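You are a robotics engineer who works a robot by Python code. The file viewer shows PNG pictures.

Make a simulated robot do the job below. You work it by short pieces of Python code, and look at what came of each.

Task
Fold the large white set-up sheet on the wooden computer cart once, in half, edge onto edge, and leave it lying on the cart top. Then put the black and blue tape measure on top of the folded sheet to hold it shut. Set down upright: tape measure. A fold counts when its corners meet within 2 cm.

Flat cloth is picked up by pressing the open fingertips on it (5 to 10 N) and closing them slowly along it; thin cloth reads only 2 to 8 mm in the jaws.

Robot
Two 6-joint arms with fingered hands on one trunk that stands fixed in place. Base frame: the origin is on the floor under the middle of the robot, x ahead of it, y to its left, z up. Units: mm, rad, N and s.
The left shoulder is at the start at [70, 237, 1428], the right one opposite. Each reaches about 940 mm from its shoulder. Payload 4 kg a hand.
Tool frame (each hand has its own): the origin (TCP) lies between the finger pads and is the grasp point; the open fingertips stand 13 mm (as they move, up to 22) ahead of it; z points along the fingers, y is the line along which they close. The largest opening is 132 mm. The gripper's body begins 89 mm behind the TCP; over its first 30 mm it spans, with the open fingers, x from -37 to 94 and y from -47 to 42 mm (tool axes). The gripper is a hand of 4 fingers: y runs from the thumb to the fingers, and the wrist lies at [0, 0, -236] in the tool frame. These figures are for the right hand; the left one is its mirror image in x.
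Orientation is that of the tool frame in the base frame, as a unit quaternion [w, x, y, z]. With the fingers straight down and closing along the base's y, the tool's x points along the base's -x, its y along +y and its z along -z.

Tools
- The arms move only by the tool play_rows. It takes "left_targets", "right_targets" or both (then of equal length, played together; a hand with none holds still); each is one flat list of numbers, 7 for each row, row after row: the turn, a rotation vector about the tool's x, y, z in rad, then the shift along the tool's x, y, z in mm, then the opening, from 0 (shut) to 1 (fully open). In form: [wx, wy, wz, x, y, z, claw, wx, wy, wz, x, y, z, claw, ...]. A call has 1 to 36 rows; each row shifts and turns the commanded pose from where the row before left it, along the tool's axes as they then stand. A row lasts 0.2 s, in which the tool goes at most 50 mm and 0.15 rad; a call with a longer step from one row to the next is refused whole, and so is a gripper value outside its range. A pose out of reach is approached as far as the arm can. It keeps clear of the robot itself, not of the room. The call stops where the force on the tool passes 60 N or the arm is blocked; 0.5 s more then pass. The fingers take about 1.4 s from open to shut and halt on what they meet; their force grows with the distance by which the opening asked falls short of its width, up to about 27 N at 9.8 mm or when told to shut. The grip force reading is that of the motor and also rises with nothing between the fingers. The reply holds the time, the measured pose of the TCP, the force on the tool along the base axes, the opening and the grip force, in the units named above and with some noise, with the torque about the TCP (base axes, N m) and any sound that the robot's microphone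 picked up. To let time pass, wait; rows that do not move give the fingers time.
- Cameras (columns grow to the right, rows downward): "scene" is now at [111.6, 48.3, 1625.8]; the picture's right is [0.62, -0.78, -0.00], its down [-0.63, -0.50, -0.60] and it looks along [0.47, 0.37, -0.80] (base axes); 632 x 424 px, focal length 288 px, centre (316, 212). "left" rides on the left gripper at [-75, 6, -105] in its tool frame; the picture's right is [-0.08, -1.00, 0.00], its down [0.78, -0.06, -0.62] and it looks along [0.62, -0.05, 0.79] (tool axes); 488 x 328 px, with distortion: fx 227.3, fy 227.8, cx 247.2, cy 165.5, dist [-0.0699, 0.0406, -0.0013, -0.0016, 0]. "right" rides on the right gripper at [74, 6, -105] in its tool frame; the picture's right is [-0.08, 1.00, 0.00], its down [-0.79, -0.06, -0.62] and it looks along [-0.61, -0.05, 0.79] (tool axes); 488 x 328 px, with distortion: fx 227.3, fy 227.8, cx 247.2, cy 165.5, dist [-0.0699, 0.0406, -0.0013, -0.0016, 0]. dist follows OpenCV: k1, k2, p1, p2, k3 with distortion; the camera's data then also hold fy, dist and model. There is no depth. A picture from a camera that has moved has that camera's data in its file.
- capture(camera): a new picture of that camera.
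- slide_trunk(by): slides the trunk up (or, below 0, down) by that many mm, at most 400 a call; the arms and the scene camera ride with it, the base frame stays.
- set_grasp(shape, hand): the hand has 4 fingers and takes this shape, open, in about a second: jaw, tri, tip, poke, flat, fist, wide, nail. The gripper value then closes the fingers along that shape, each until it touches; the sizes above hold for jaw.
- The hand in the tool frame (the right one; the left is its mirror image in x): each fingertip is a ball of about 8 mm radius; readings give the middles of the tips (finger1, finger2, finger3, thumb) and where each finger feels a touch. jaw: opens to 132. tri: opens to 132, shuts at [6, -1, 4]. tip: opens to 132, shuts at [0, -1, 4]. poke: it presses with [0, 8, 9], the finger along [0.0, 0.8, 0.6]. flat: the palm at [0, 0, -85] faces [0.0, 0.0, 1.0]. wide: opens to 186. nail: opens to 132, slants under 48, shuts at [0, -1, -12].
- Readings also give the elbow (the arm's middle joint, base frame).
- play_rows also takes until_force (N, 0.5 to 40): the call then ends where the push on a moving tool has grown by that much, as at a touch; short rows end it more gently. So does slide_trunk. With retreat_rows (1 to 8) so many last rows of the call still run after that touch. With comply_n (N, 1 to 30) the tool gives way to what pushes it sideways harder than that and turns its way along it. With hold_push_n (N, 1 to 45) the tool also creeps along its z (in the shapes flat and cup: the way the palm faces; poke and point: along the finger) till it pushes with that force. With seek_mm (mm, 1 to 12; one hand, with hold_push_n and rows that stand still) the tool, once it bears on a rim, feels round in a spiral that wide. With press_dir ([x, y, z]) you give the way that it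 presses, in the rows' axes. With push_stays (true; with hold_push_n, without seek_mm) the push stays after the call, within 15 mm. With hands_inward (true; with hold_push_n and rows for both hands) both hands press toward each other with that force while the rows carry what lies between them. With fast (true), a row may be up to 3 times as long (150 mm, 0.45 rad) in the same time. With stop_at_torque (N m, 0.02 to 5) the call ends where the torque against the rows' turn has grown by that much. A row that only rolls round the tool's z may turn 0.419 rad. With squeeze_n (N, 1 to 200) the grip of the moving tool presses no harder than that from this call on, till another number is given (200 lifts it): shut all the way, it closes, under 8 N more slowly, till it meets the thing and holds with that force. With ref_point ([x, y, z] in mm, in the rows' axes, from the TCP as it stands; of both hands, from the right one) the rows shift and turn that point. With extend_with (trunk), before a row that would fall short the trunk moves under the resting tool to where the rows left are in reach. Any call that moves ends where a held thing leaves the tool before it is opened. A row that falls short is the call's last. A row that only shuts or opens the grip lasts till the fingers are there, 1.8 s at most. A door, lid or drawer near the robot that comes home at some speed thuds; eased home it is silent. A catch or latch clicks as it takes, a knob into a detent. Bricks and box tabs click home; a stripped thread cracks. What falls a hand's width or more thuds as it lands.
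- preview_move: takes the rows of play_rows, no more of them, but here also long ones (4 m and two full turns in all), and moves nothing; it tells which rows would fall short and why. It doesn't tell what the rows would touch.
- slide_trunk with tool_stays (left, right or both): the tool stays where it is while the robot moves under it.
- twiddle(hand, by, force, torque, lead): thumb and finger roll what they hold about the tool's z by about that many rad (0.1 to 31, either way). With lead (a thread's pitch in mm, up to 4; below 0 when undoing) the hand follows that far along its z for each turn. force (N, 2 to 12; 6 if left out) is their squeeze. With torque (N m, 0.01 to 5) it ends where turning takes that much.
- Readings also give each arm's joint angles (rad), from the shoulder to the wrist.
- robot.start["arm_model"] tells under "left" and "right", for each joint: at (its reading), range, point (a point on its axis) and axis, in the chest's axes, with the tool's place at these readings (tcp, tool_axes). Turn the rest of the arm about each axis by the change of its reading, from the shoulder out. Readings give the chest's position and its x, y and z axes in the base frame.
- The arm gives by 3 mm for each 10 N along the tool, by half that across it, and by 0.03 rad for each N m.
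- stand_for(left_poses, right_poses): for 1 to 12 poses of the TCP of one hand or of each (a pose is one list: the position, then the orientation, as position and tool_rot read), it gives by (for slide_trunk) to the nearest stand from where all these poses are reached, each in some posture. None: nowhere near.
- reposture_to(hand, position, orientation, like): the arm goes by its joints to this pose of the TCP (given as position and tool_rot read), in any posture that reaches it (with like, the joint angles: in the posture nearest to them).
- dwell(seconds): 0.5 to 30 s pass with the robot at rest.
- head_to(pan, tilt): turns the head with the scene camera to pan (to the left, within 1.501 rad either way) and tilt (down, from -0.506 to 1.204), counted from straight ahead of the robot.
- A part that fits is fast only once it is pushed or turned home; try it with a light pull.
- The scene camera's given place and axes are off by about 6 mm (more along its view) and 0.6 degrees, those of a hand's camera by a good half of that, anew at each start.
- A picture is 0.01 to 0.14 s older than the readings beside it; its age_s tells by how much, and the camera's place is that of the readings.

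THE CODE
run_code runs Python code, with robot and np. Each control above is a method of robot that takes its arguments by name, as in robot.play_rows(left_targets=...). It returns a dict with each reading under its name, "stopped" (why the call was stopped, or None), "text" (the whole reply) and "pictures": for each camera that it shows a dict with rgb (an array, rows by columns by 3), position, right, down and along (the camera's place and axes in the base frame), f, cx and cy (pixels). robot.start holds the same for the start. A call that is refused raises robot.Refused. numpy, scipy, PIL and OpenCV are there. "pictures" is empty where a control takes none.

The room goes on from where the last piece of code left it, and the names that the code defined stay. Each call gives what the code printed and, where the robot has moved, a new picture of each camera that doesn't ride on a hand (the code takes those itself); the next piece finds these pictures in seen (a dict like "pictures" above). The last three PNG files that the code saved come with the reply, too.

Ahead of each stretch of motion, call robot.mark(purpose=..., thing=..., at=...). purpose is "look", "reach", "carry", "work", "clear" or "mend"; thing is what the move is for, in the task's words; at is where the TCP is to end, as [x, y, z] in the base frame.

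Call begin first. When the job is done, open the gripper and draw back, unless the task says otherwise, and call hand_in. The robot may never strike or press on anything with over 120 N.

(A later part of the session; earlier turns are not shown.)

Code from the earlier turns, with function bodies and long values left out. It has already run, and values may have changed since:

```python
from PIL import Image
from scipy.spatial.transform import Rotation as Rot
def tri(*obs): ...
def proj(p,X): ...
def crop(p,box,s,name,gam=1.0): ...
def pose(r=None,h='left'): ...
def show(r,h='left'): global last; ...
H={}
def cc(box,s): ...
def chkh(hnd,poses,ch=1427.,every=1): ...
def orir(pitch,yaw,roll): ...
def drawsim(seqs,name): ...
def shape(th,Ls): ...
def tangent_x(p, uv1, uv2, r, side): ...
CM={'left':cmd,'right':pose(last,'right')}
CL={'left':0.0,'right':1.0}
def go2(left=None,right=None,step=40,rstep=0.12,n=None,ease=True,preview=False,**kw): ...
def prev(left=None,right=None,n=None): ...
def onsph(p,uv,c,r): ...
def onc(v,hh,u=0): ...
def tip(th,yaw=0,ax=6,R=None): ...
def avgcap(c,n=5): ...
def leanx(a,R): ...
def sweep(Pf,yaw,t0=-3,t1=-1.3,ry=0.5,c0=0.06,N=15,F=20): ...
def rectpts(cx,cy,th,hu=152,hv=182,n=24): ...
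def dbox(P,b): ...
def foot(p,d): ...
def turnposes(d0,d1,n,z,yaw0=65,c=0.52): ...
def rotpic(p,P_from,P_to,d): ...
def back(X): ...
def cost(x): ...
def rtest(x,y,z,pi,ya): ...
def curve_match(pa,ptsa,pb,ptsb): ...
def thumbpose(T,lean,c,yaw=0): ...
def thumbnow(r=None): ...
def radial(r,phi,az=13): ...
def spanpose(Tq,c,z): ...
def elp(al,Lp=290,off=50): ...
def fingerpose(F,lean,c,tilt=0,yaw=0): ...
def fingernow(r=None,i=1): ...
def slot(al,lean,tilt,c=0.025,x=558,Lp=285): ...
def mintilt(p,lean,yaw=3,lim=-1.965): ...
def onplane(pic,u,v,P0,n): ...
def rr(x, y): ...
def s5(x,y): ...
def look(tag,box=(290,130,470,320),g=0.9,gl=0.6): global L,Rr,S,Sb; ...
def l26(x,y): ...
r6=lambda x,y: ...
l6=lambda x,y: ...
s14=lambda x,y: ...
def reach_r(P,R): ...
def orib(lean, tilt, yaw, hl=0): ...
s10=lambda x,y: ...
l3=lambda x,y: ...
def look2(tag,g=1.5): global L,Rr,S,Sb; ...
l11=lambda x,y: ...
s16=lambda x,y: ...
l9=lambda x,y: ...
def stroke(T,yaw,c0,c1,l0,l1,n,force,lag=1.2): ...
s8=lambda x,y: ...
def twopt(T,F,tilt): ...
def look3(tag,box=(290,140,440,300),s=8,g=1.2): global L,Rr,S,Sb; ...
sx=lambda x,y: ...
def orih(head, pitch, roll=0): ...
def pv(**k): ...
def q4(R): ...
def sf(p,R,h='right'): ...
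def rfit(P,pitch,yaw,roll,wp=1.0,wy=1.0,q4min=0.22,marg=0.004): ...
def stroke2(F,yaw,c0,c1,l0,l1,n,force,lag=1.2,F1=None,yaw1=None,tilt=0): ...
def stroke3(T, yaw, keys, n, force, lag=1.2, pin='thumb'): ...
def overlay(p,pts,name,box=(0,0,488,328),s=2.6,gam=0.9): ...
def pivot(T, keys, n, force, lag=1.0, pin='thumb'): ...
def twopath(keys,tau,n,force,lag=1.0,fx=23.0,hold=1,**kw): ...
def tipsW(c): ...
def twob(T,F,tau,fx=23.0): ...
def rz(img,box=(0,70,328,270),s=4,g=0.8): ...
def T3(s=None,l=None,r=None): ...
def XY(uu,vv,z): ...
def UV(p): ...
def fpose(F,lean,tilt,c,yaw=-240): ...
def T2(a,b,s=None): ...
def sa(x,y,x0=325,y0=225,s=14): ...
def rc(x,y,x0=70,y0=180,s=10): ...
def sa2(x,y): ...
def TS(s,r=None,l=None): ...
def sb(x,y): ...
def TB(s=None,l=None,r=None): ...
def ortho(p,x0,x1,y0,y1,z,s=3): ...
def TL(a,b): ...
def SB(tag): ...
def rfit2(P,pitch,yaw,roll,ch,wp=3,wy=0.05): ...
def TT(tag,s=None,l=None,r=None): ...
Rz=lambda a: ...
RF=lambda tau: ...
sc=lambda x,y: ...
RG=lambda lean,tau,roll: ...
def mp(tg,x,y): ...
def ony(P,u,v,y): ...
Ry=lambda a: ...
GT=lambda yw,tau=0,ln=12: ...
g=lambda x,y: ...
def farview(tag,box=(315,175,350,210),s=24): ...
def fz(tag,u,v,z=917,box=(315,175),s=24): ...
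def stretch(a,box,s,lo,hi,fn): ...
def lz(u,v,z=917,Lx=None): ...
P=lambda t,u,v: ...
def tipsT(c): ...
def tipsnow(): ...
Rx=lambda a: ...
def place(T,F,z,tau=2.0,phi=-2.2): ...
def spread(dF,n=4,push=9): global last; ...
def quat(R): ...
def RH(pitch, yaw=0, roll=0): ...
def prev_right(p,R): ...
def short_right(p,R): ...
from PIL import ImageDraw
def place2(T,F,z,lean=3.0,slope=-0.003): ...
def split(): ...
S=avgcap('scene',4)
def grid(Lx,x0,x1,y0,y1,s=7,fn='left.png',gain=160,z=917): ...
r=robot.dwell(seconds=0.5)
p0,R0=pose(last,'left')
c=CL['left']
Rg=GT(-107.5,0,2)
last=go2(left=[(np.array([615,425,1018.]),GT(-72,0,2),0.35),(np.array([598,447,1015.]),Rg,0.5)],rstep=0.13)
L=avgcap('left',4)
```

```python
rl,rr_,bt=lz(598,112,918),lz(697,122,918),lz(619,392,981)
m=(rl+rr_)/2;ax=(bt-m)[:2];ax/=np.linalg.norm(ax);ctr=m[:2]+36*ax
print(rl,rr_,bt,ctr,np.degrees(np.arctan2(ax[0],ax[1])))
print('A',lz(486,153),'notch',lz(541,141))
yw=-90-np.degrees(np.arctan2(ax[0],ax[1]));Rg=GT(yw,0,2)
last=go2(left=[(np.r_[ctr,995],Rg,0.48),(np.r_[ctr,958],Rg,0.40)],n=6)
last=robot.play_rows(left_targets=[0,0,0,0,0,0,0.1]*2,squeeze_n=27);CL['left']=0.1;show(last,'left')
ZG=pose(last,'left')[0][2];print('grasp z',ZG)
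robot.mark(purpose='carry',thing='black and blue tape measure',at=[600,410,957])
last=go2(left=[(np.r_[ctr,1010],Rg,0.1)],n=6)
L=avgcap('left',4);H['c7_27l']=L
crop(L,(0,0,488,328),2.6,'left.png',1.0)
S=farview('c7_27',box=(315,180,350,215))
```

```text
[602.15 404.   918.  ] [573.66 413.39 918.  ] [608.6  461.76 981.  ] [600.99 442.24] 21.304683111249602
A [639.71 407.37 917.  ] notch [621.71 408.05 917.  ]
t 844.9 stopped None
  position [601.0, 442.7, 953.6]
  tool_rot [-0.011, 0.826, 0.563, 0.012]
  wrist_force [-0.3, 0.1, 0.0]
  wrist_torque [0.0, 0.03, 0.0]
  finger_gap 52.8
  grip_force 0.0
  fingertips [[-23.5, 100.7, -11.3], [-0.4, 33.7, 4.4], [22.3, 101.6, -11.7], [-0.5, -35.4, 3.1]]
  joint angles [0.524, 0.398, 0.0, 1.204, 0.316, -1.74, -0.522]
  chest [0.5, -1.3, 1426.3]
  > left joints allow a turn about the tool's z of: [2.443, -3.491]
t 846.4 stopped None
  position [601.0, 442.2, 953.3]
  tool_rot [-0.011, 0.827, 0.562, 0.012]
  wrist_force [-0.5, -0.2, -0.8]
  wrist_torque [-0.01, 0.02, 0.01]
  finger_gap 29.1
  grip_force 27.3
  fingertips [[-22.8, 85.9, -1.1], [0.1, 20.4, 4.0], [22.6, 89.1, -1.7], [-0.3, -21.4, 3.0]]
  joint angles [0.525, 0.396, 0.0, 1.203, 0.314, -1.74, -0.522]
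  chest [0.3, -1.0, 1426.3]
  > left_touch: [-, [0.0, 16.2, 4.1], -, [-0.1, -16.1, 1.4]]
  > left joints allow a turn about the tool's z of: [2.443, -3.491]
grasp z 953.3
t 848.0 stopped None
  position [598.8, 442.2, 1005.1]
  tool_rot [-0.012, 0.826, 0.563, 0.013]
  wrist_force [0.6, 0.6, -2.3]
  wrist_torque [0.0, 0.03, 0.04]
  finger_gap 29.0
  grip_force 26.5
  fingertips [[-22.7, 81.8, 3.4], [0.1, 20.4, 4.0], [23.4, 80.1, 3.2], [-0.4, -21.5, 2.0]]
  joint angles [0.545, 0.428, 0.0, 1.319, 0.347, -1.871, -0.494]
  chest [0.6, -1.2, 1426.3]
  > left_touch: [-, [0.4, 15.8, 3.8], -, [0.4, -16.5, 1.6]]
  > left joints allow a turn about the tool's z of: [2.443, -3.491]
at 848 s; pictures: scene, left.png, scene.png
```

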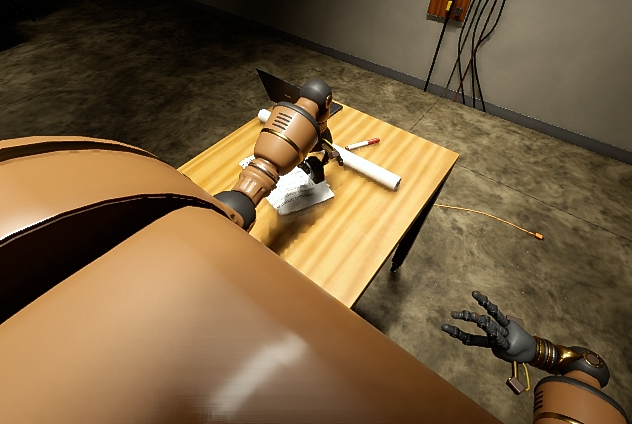

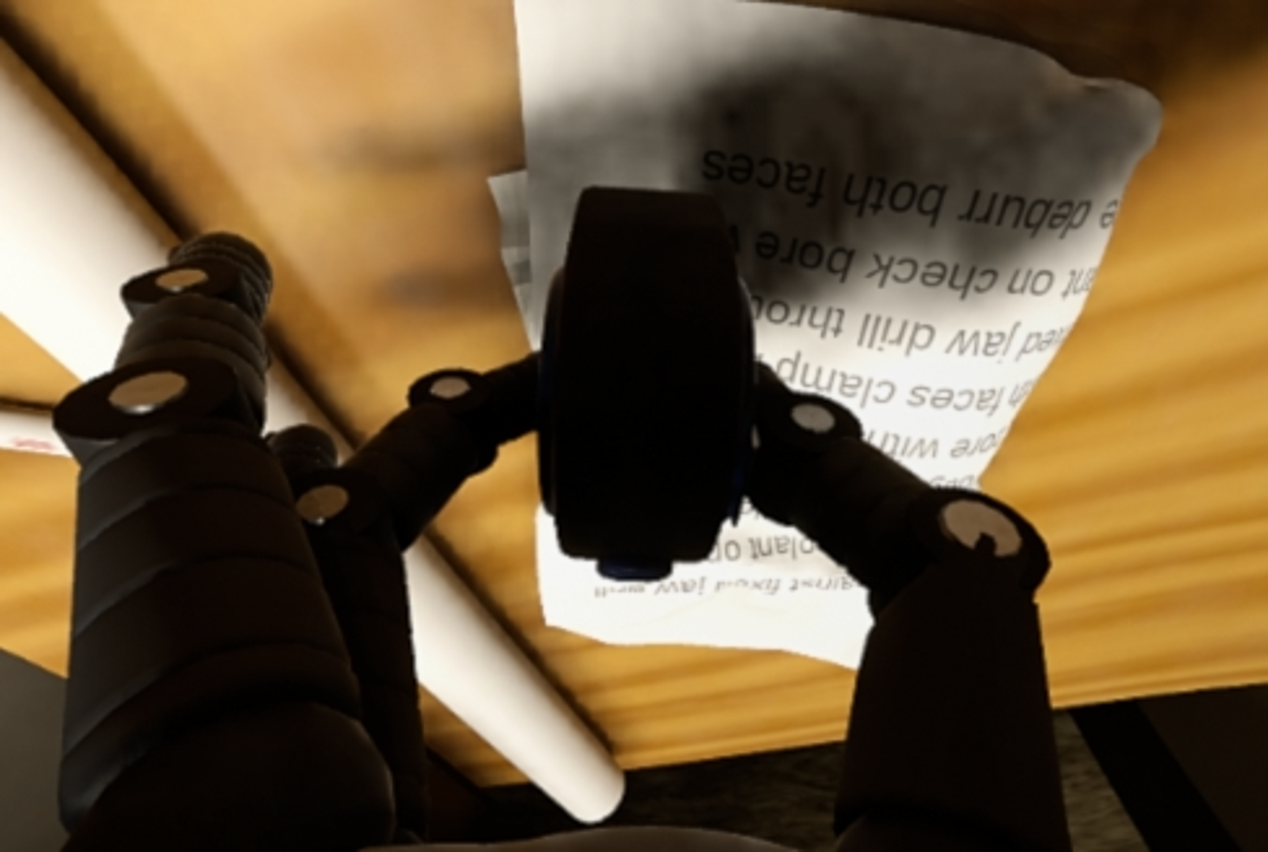

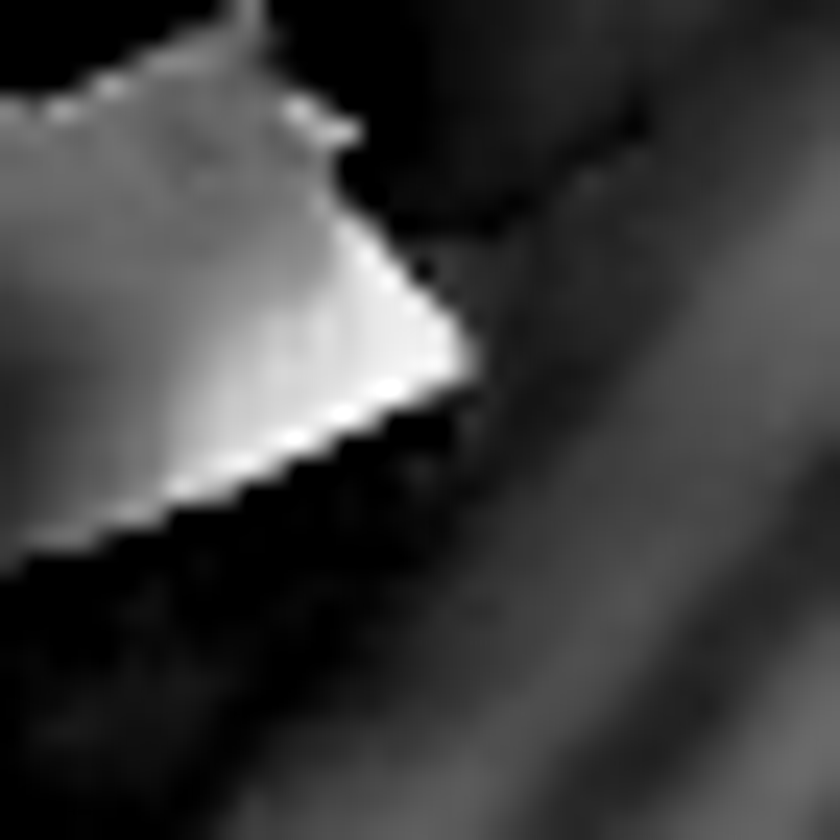

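```python
b=fz('c7_27',482,372,box=(315,180));a=fz('c7_27',365,130,box=(315,180));print('scene B,A',b,a,a-b)
print('A',lz(487,178),'notch',lz(526,170,922),'Bedge',lz(514,0,918))
print(tri(P('c7_27l',487,178),(SB('c7_27'),315+365/24-.5,180+130/24-.5)))
grid(L,480,700,330,560,5,gain=220)
```

```text
scene B,A [617.78 372.97 917.  ] [643.23 411.63 917.  ] [25.45 38.66  0.  ]
A [638.99 406.55 917.  ] notch [625.  406.9 922. ] Bedge [611.39 366.95 918.  ]
(array([634.46, 404.64, 929.25]), [np.float64(0.8116286312603227), np.float64(0.8116286312602027)])
at 848 s; pictures: left.png
```

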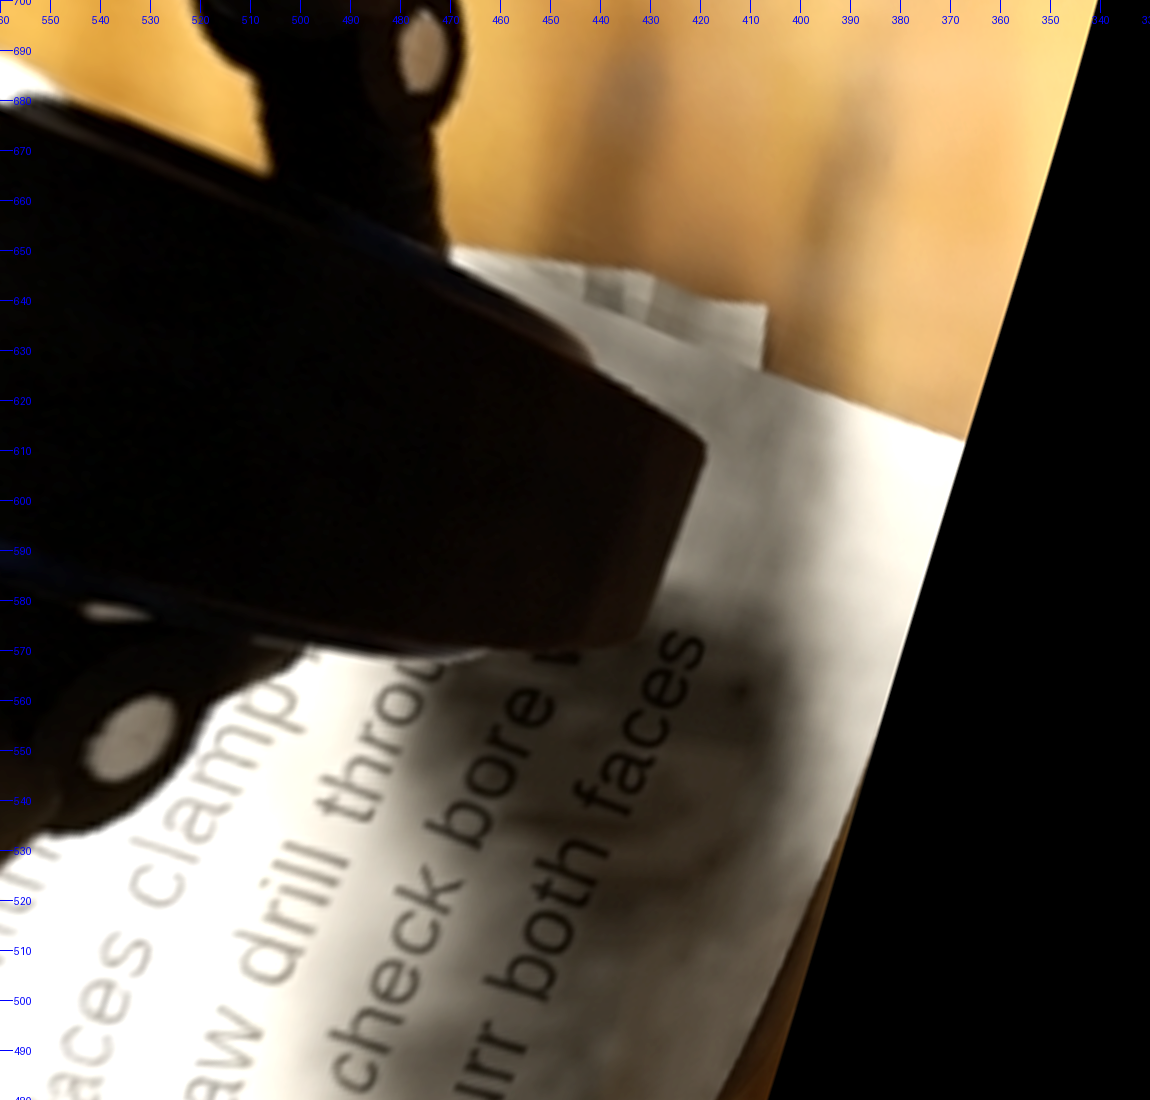

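```python
Rp=GT(-109.5,0,2)
last=go2(left=[(np.array([607,426,1006.]),Rp,0.1),(np.array([609.5,421,980.]),Rp,0.1)],n=6)
L=avgcap('left',4);H['c7_28l']=L
crop(L,(0,0,488,328),2.6,'left.png',1.0)
grid(L,540,680,330,480,7,'scene.png',gain=220)
```

```text
t 849.7 stopped None
  position [609.0, 419.4, 975.4]
  tool_rot [-0.012, 0.818, 0.575, 0.016]
  wrist_force [0.0, 0.6, -3.3]
  wrist_torque [0.0, -0.02, 0.0]
  finger_gap 29.0
  grip_force 27.3
  fingertips [[-22.7, 81.8, 3.4], [0.1, 20.4, 4.0], [23.4, 80.1, 3.2], [-0.4, -21.5, 2.0]]
  joint angles [0.543, 0.361, 0.0, 1.26, 0.281, -1.805, -0.464]
  chest [1.4, -0.2, 1426.8]
  > left_touch: [-, [-0.4, 16.2, 3.9], -, [-0.1, -16.3, 1.7]]
  > left joints allow a turn about the tool's z of: [2.443, -3.316]
at 850 s; pictures: scene, left.png, scene.png
```

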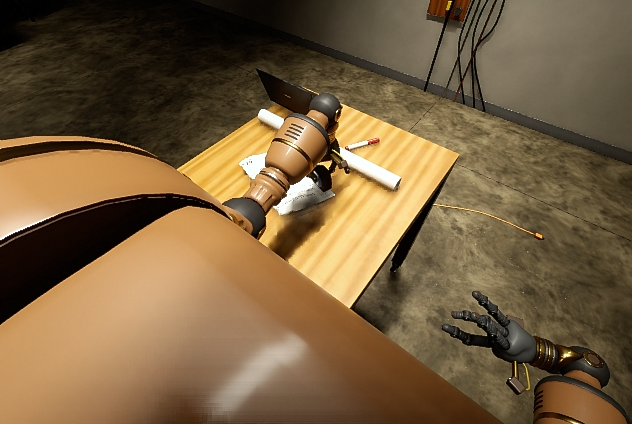

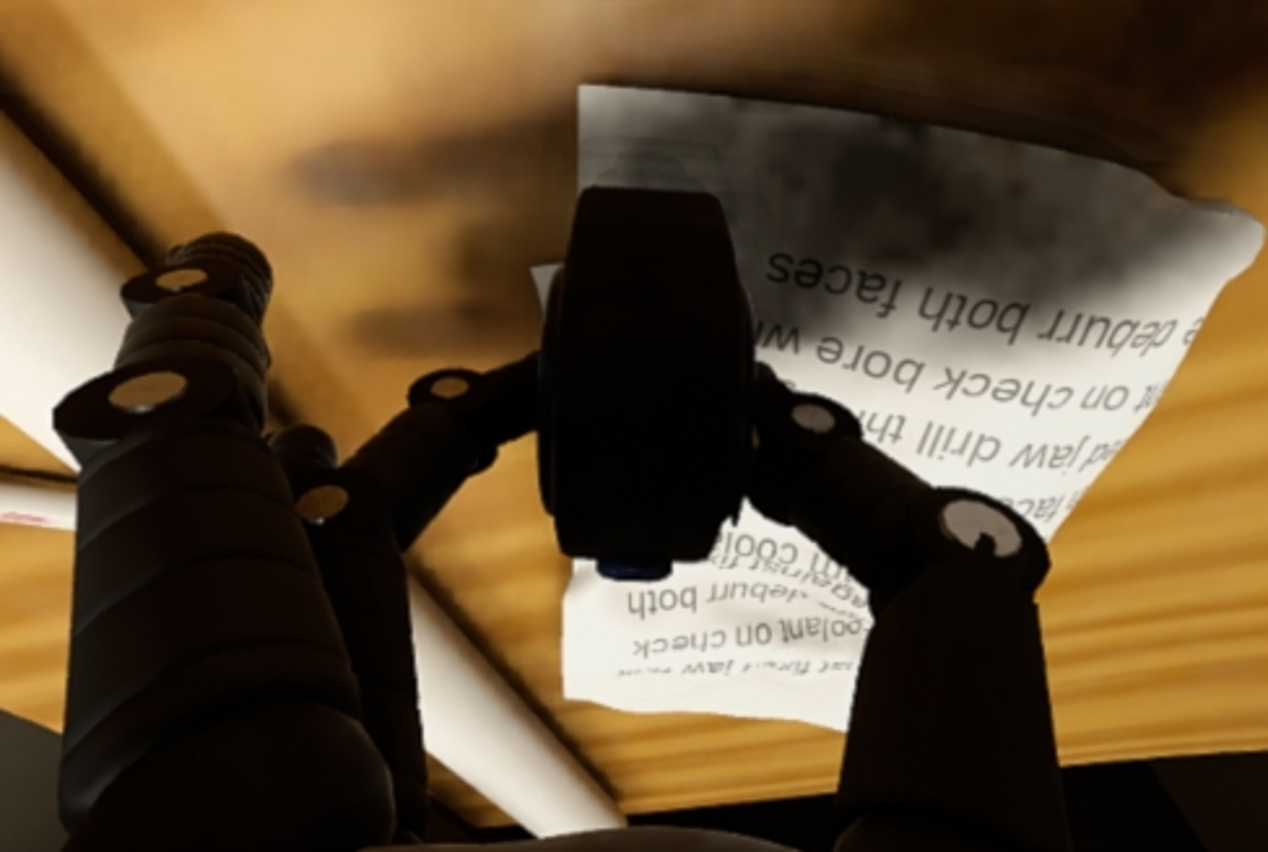

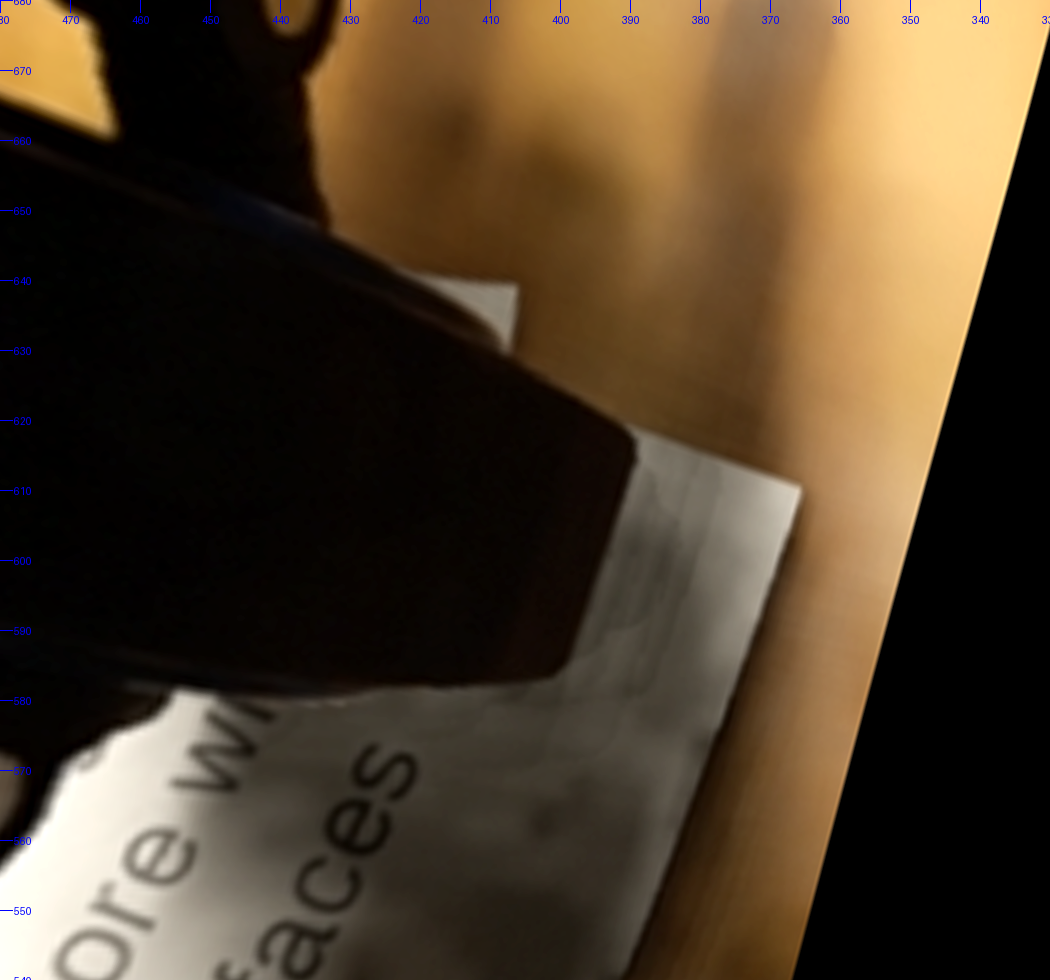

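```python
last=go2(left=[(np.array([610,419,950.]),Rp,0.1)],n=8,ease=False,until_force=4)
p0=pose(last,'left')[0];CM['left']=(p0,Rp)
Rq=GT(-100,0,2)
last=go2(left=[(p0+[-35,-8,0],Rq,0.1)],n=8,hold_push_n=4)
L=avgcap('left',4);H['c7_29l']=L
crop(L,(0,0,488,328),2.6,'left.png',1.0)
grid(L,510,650,330,480,7,'scene.png',gain=220)
```

```text
t 851.9 stopped stopped in row 8 (left hand): the force on the tool changed by as much as was asked; the commanded pose now lies on the row's line, as far along as the tool got
  position [608.3, 419.7, 951.5]
  tool_rot [-0.012, 0.818, 0.574, 0.016]
  wrist_force [0.0, -0.1, -1.6]
  wrist_torque [0.01, -0.03, 0.03]
  finger_gap 29.0
  grip_force 26.6
  fingertips [[-22.7, 81.8, 3.4], [0.1, 20.4, 4.0], [23.4, 80.1, 3.2], [-0.4, -21.5, 2.0]]
  joint angles [0.532, 0.349, 0.0, 1.21, 0.269, -1.745, -0.475]
  chest [0.9, -0.3, 1426.8]
  > left_touch: [-, [-0.3, 15.6, 4.0], -, [0.5, -15.6, 2.3]]
  > left joints allow a turn about the tool's z of: [2.443, -3.491]
  > stopped in row 8 (left hand): the force on the tool changed by as much as was asked; the commanded pose now lies on the row's line, as far along as the tool got
t 853.9 stopped None
  position [574.6, 411.1, 951.9]
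  tool_rot [-0.014, 0.766, 0.643, 0.015]
  wrist_force [1.3, -0.5, -0.1]
  wrist_torque [0.0, -0.01, 0.0]
  finger_gap 28.7
  grip_force 26.6
  fingertips [[-22.7, 81.8, 3.4], [0.1, 20.4, 4.0], [23.4, 80.1, 3.2], [-0.4, -21.5, 2.0]]
  joint angles [0.421, 0.374, 0.0, 1.379, 0.311, -1.803, -0.255]
  chest [0.9, -0.6, 1426.8]
  > left_touch: [-, [-1.0, 15.8, 3.7], -, [-1.0, -16.3, 2.1]]
  > left joints allow a turn about the tool's z of: [2.618, -3.142]
Traceback (most recent call last):
  File "code422", line 4, in <module>
    last=go2(left=[(p0+[-35,-8,0],Rq,0.1)],n=8,hold_push_n=4)
  File "code26", line 13, in go2
    CM[k]=(PP[k][-1][0],PP[k][-1][1]) if not (r['stopped'] or 'hold_push_n' in kw) else pose(r,k)
                                                                                        ~~~~^^^^^
  File "code6", line 10, in pose
    return np.array(r[h+'_position'],float),Rq(r[h+'_tool_rot'])
                                            ~~^^^^^^^^^^^^^^^^^^
TypeError: 'numpy.ndarray' object is not callable
at 854 s; pictures: scene
```

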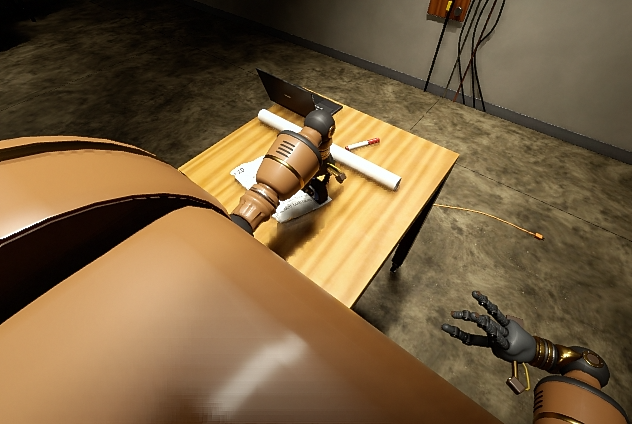

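```python
Rp=Rq
def Rq(q): return Rot.from_quat([q[1],q[2],q[3],q[0]]).as_matrix()
CM['left']=(np.array([574.6,411.1,951.9]),Rp);CL['left']=0.1
L=avgcap('left',4);H['c7_29l']=L
crop(L,(0,0,488,328),2.6,'left.png',1.0)
grid(L,510,650,330,480,7,'scene.png',gain=220)
```

```text
at 854 s; pictures: left.png, scene.png
```

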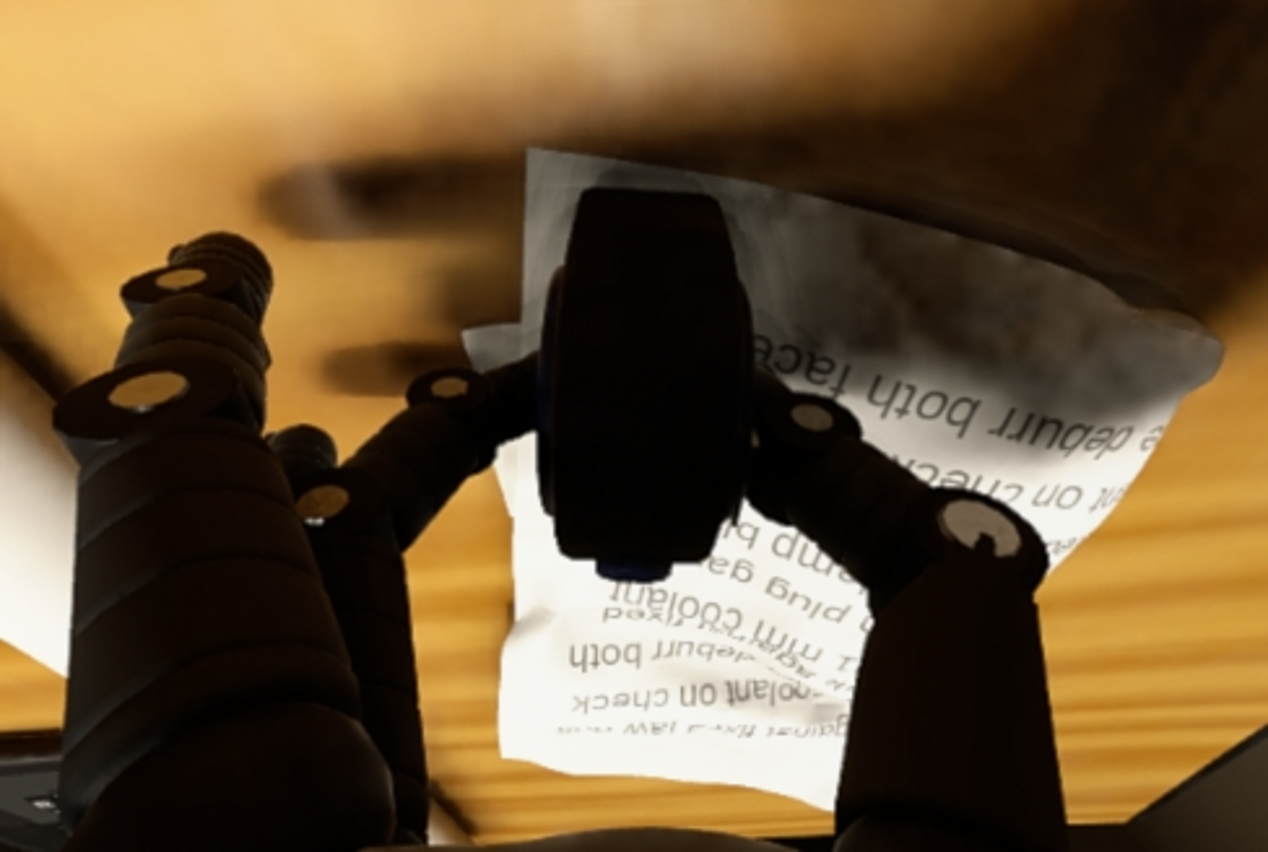

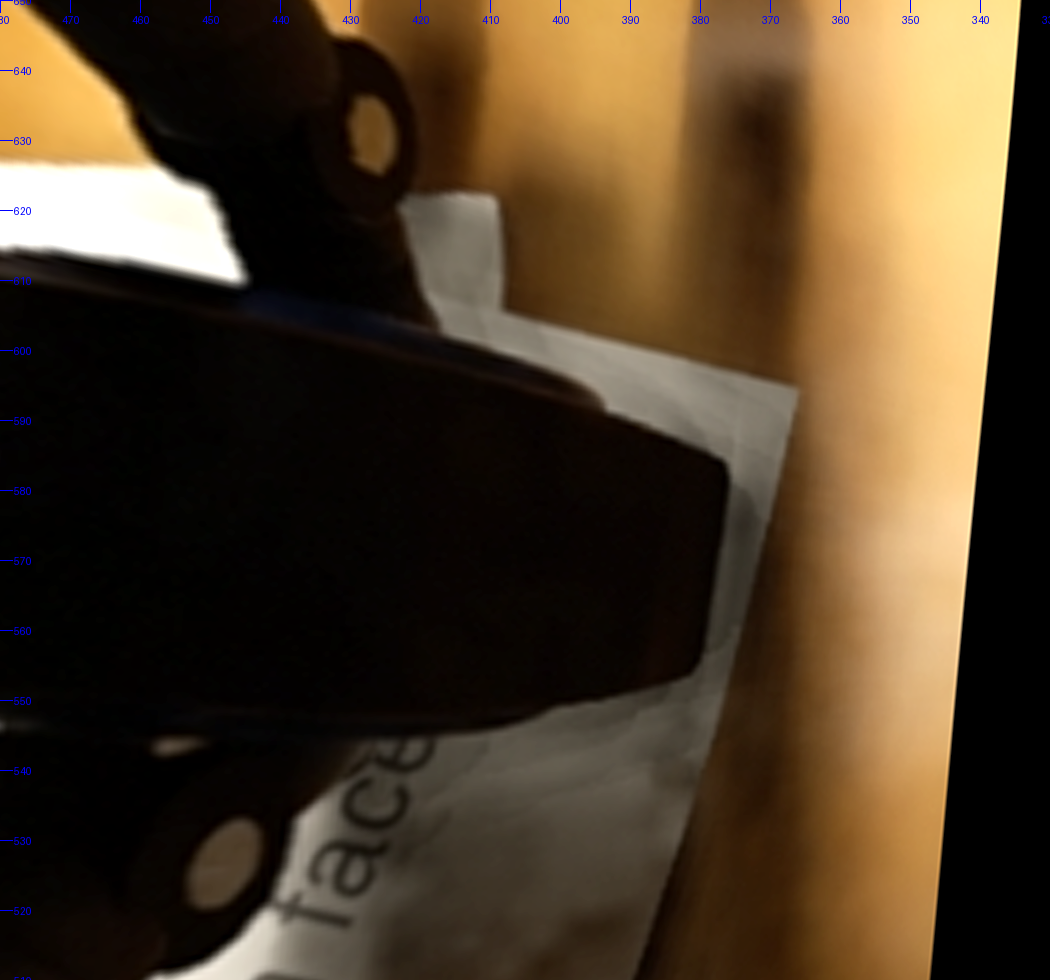

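```python
p0=CM['left'][0];Rp2=GT(-104,0,2)
last=go2(left=[(p0+[0,0,32],Rp,0.1),(p0+[9,15,36],Rp2,0.1),(p0+[10.5,16,20],Rp2,0.1)],n=8)
L=avgcap('left',3);H['c7_30l']=L
grid(L,510,650,330,480,7,'scene.png',gain=220)
pp,RR=pose(last,'left');print(pp)
```

```text
t 855.7 stopped None
  position [583.9, 428.5, 969.7]
  tool_rot [-0.014, 0.789, 0.615, 0.013]
  wrist_force [0.1, -0.3, -1.8]
  wrist_torque [0.02, 0.0, 0.0]
  finger_gap 29.0
  grip_force 26.6
  fingertips [[-23.1, 79.1, 3.5], [0.1, 20.4, 4.0], [22.4, 77.7, 3.8], [-0.4, -21.5, 2.0]]
  joint angles [0.469, 0.401, 0.0, 1.342, 0.332, -1.819, -0.346]
  chest [1.0, -0.2, 1426.8]
  > left_touch: [-, [-0.1, 15.9, 4.4], -, [-1.0, -15.6, 3.8]]
  > left joints allow a turn about the tool's z of: [2.618, -3.316]
[583.9 428.5 969.7]
at 856 s; pictures: scene, scene.png
```

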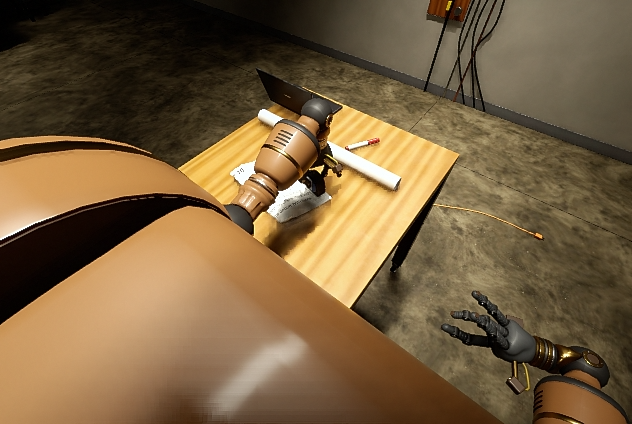

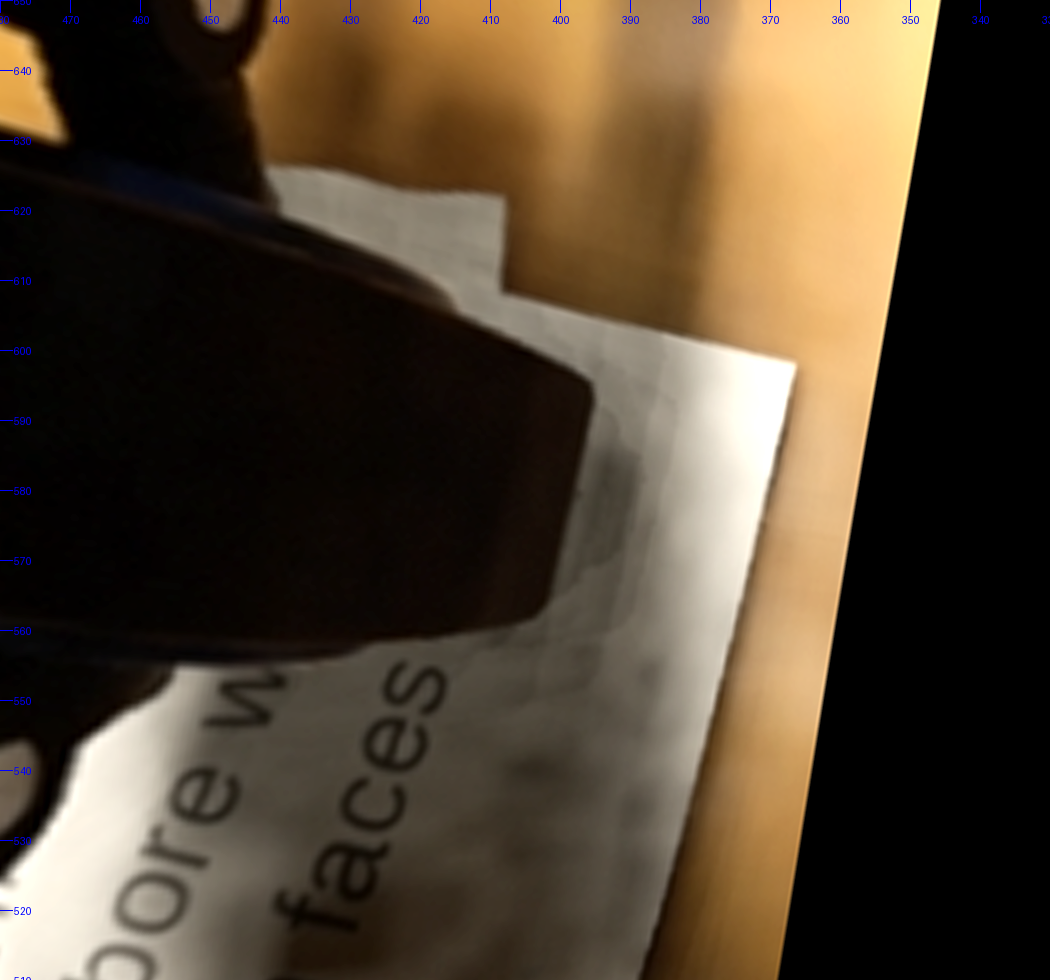

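```python
last=go2(left=[(np.array([588,426,948.]),Rp2,0.1)],n=7,ease=False,until_force=4)
p0=pose(last,'left')[0];CM['left']=(p0,Rp2)
robot.mark(purpose='clear',thing='black and blue tape measure',at=[float(p0[0]),float(p0[1]),1010])
last=robot.play_rows(left_targets=[0,0,0,0,0,0,0.42]);CL['left']=0.42
last=go2(left=[(np.r_[p0[:2],1012],Rp2,0.42)],n=4)
robot.mark(purpose='reach',thing='set-up sheet (thumb on the top corner, finger on the lower strip)',at=[604,405,930])
p,R,c=place2((588,378),(622,431),1000,lean=0)
last=go2(left=[(np.array([597,414,1016.]),GT(-68,0,1),0.40),(p,R,c)],rstep=0.13)
L=avgcap('left',4);H['c7_31l']=L
crop(L,(0,0,488,328),2.6,'left.png',1.0)
grid(L,520,660,330,490,7,'scene.png',gain=220)
```

```text
t 857.8 stopped stopped in row 7 (left hand): the force on the tool changed by as much as was asked; the commanded pose now lies on the row's line, as far along as the tool got
  position [585.0, 426.7, 952.2]
  tool_rot [-0.013, 0.788, 0.615, 0.014]
  wrist_force [0.6, -0.9, -0.5]
  wrist_torque [0.02, -0.03, -0.01]
  finger_gap 29.0
  grip_force 27.0
  fingertips [[-23.1, 79.1, 3.5], [0.1, 20.4, 4.0], [22.4, 77.7, 3.8], [-0.4, -21.5, 2.0]]
  joint angles [0.464, 0.387, 0.0, 1.302, 0.316, -1.775, -0.356]
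  chest [0.4, 0.8, 1426.5]
  > left_touch: [-, [0.2, 16.8, 4.4], -, [0.3, -16.6, 2.2]]
  > left joints allow a turn about the tool's z of: [2.618, -3.316]
  > stopped in row 7 (left hand): the force on the tool changed by as much as was asked; the commanded pose now lies on the row's line, as far along as the tool got
t 860.6 stopped None
  position [585.9, 426.0, 1010.3]
  tool_rot [-0.013, 0.788, 0.616, 0.014]
  wrist_force [0.7, 0.0, 0.2]
  wrist_torque [0.0, -0.01, 0.03]
  finger_gap 55.5
  grip_force 0.0
  fingertips [[-22.9, 98.5, -8.2], [0.4, 35.2, 4.6], [22.6, 103.1, -12.1], [0.1, -38.3, 3.9]]
  joint angles [0.503, 0.419, 0.0, 1.408, 0.351, -1.915, -0.328]
  chest [0.4, 0.8, 1426.5]
  > left joints allow a turn about the tool's z of: [2.618, -3.316]
t 863.2 stopped None
  position [606.3, 405.1, 1003.0]
  tool_rot [-0.003, 0.283, 0.959, -0.001]
  wrist_force [-0.2, 0.1, 0.2]
  wrist_torque [-0.01, 0.01, 0.0]
  finger_gap 45.7
  grip_force 0.0
  fingertips [[-22.9, 102.3, -11.5], [0.2, 31.5, 5.7], [22.6, 103.1, -12.1], [-0.1, -34.0, 4.3]]
  joint angles [0.564, 0.36, 0.0, 1.309, 0.318, -1.894, 0.901]
  chest [0.4, 0.8, 1426.5]
  > left joints allow a turn about the tool's z of: [3.84, -2.094]
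at 863 s; pictures: scene, left.png, scene.png
```

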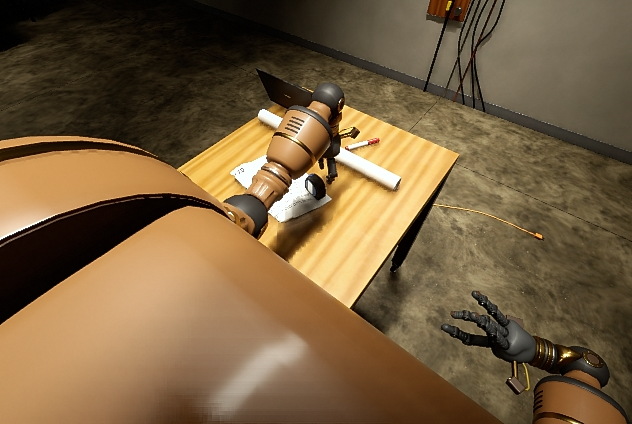

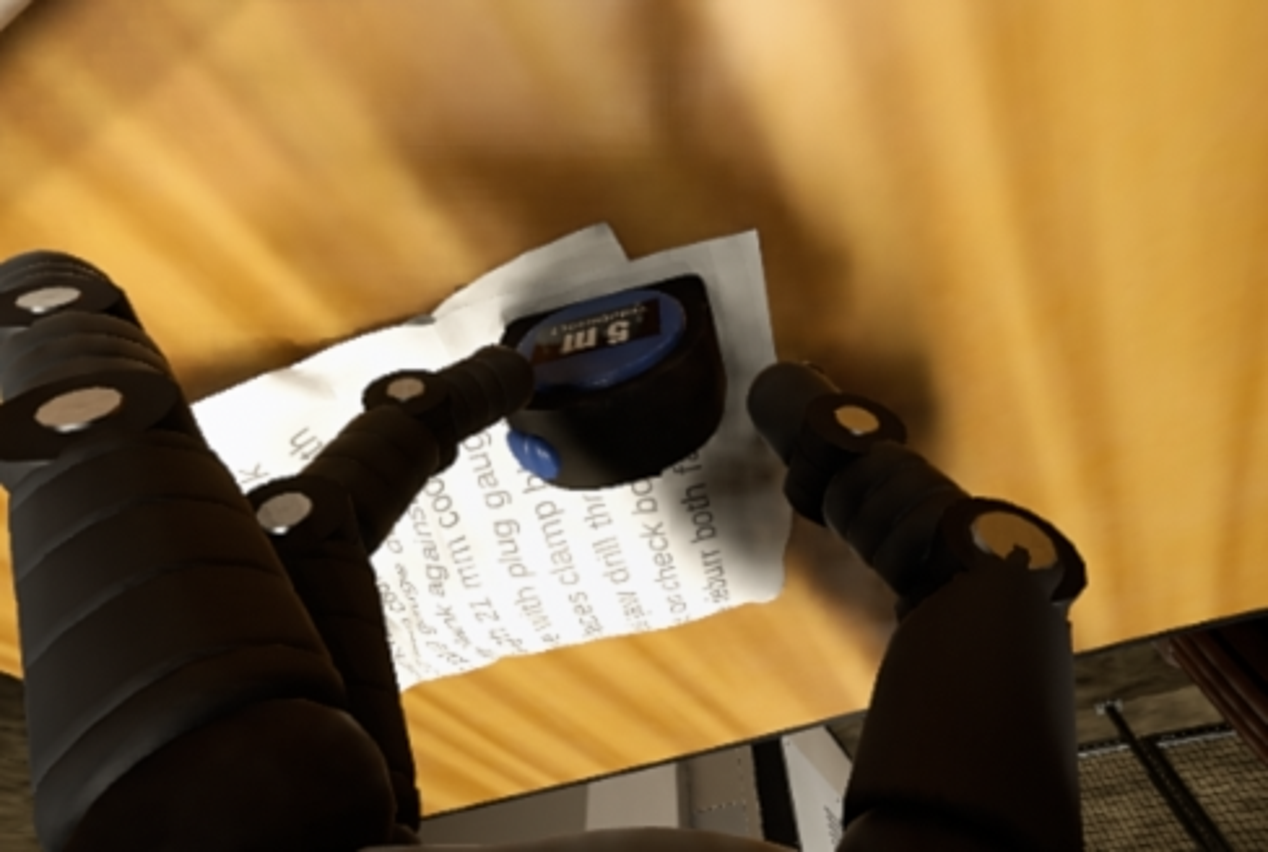

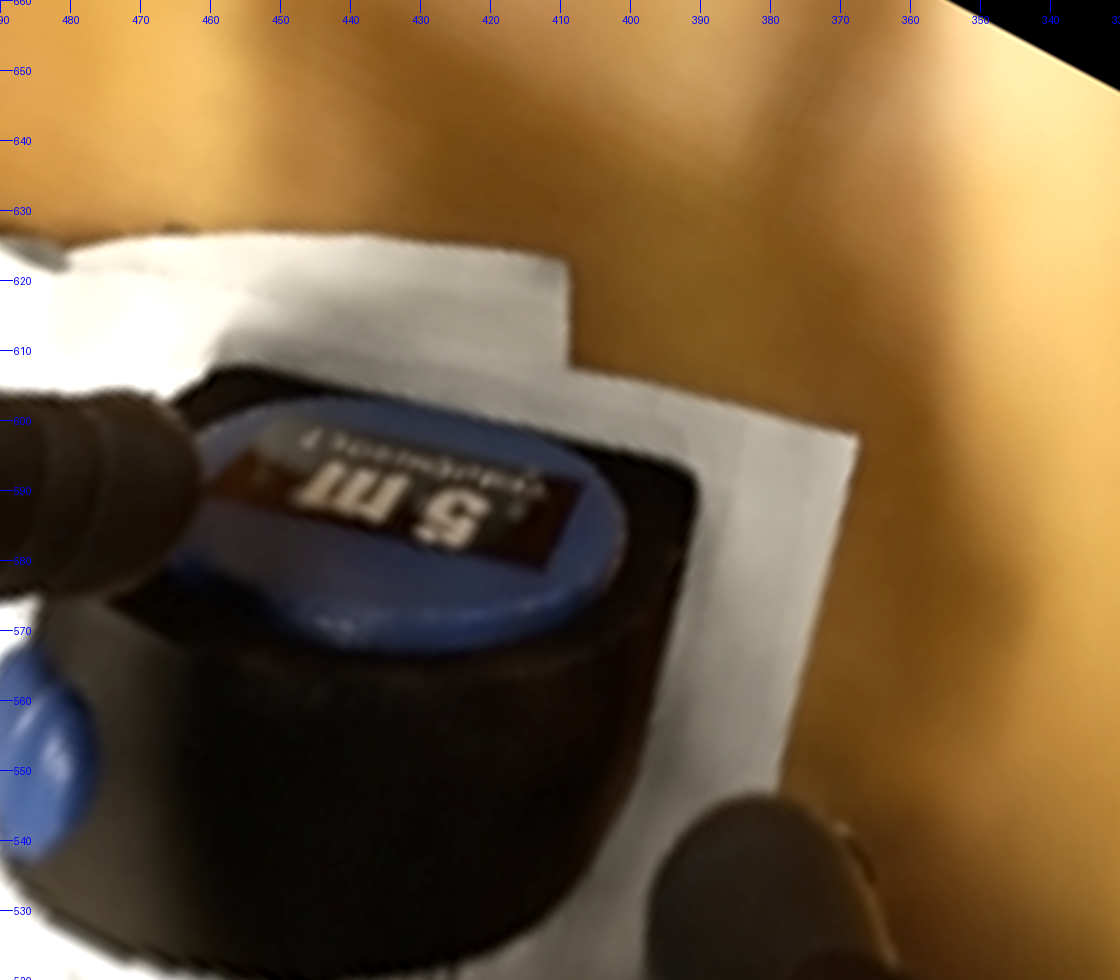

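```python
T0=(585.8,380);F0=(620.5,428.5)
p1,R,c=place2(T0,F0,931,lean=0);p2,_,_=place2(T0,F0,920,lean=0)
last=go2(left=[(p1+[0,0,30],R,c),(p1,R,c)],n=7)
print(tipsnow())
last=go2(left=[(p2,R,c)],n=6,ease=False,until_force=4)
last=robot.play_rows(left_targets=[0,0,0,0,0,0,c]*7,hold_push_n=10,push_stays=True);show(last,'left')
print([l for l in last['text'].split('\n') if 'left_mean' in l]);print(tipsnow())
CM['left']=pose(last,'left');split()
L=avgcap('left',3);H['c7_32l']=L
grid(L,540,650,340,480,8,'left.png',gain=180)
```

```text
t 865.1 stopped None
  position [603.6, 405.9, 932.9]
  tool_rot [-0.002, 0.304, 0.953, -0.003]
  wrist_force [-0.4, -0.2, 0.4]
  wrist_torque [0.02, 0.01, 0.01]
  finger_gap 42.9
  grip_force 0.1
  fingertips [[-23.0, 101.3, -10.0], [-0.1, 28.1, 4.9], [22.6, 103.1, -12.1], [-0.3, -30.7, 4.2]]
  joint angles [0.522, 0.333, 0.0, 1.176, 0.295, -1.723, 0.826]
  chest [0.6, 0.7, 1426.5]
  > left joints allow a turn about the tool's z of: [3.84, -2.094]
(array([586.04, 380.68, 928.91]), array([619.93, 428.73, 927.81]))
t 866.6 stopped stopped in row 5 (left hand): the force on the tool changed by as much as was asked; the commanded pose now lies on the row's line, as far along as the tool got
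  position [604.4, 404.4, 928.9]
  tool_rot [-0.002, 0.304, 0.953, -0.002]
  wrist_force [-0.6, 0.7, 0.6]
  wrist_torque [0.03, -0.03, -0.04]
  finger_gap 42.3
  grip_force 0.0
  fingertips [[-23.0, 101.3, -10.0], [-0.1, 28.1, 4.9], [22.6, 103.1, -12.1], [-0.3, -30.7, 4.2]]
  joint angles [0.524, 0.33, 0.0, 1.164, 0.29, -1.712, 0.824]
  chest [0.1, 0.7, 1426.5]
  > left joints allow a turn about the tool's z of: [3.84, -2.094]
  > stopped in row 5 (left hand): the force on the tool changed by as much as was asked; the commanded pose now lies on the row's line, as far along as the tool got
t 868.1 stopped None
  position [604.4, 404.2, 928.7]
  tool_rot [0.0, 0.305, 0.952, 0.0]
  wrist_force [-0.5, 1.2, 10.5]
  wrist_torque [0.11, -0.04, 0.03]
  finger_gap 42.5
  grip_force 0.0
  fingertips [[-23.0, 101.3, -10.0], [-0.1, 28.1, 4.9], [22.6, 103.1, -12.1], [-0.4, -30.5, 2.3]]
  joint angles [0.522, 0.328, 0.0, 1.164, 0.286, -1.705, 0.824]
  chest [-1.0, -1.0, 1426.2]
  > left_touch: [-, [0.2, 29.3, 14.1], -, [0.9, -34.3, 14.3]]
  > left joints allow a turn about the tool's z of: [3.84, -2.094]
['left_mean force: [-0.96, 0.77, 8.24]']
(array([587.  , 379.15, 926.4 ]), array([620.81, 427.01, 923.8 ]))
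torque tool [-0.11  0.03 -0.03] force tool [  1.1   0.7 -10.5]
at 868 s; pictures: scene, left.png
```

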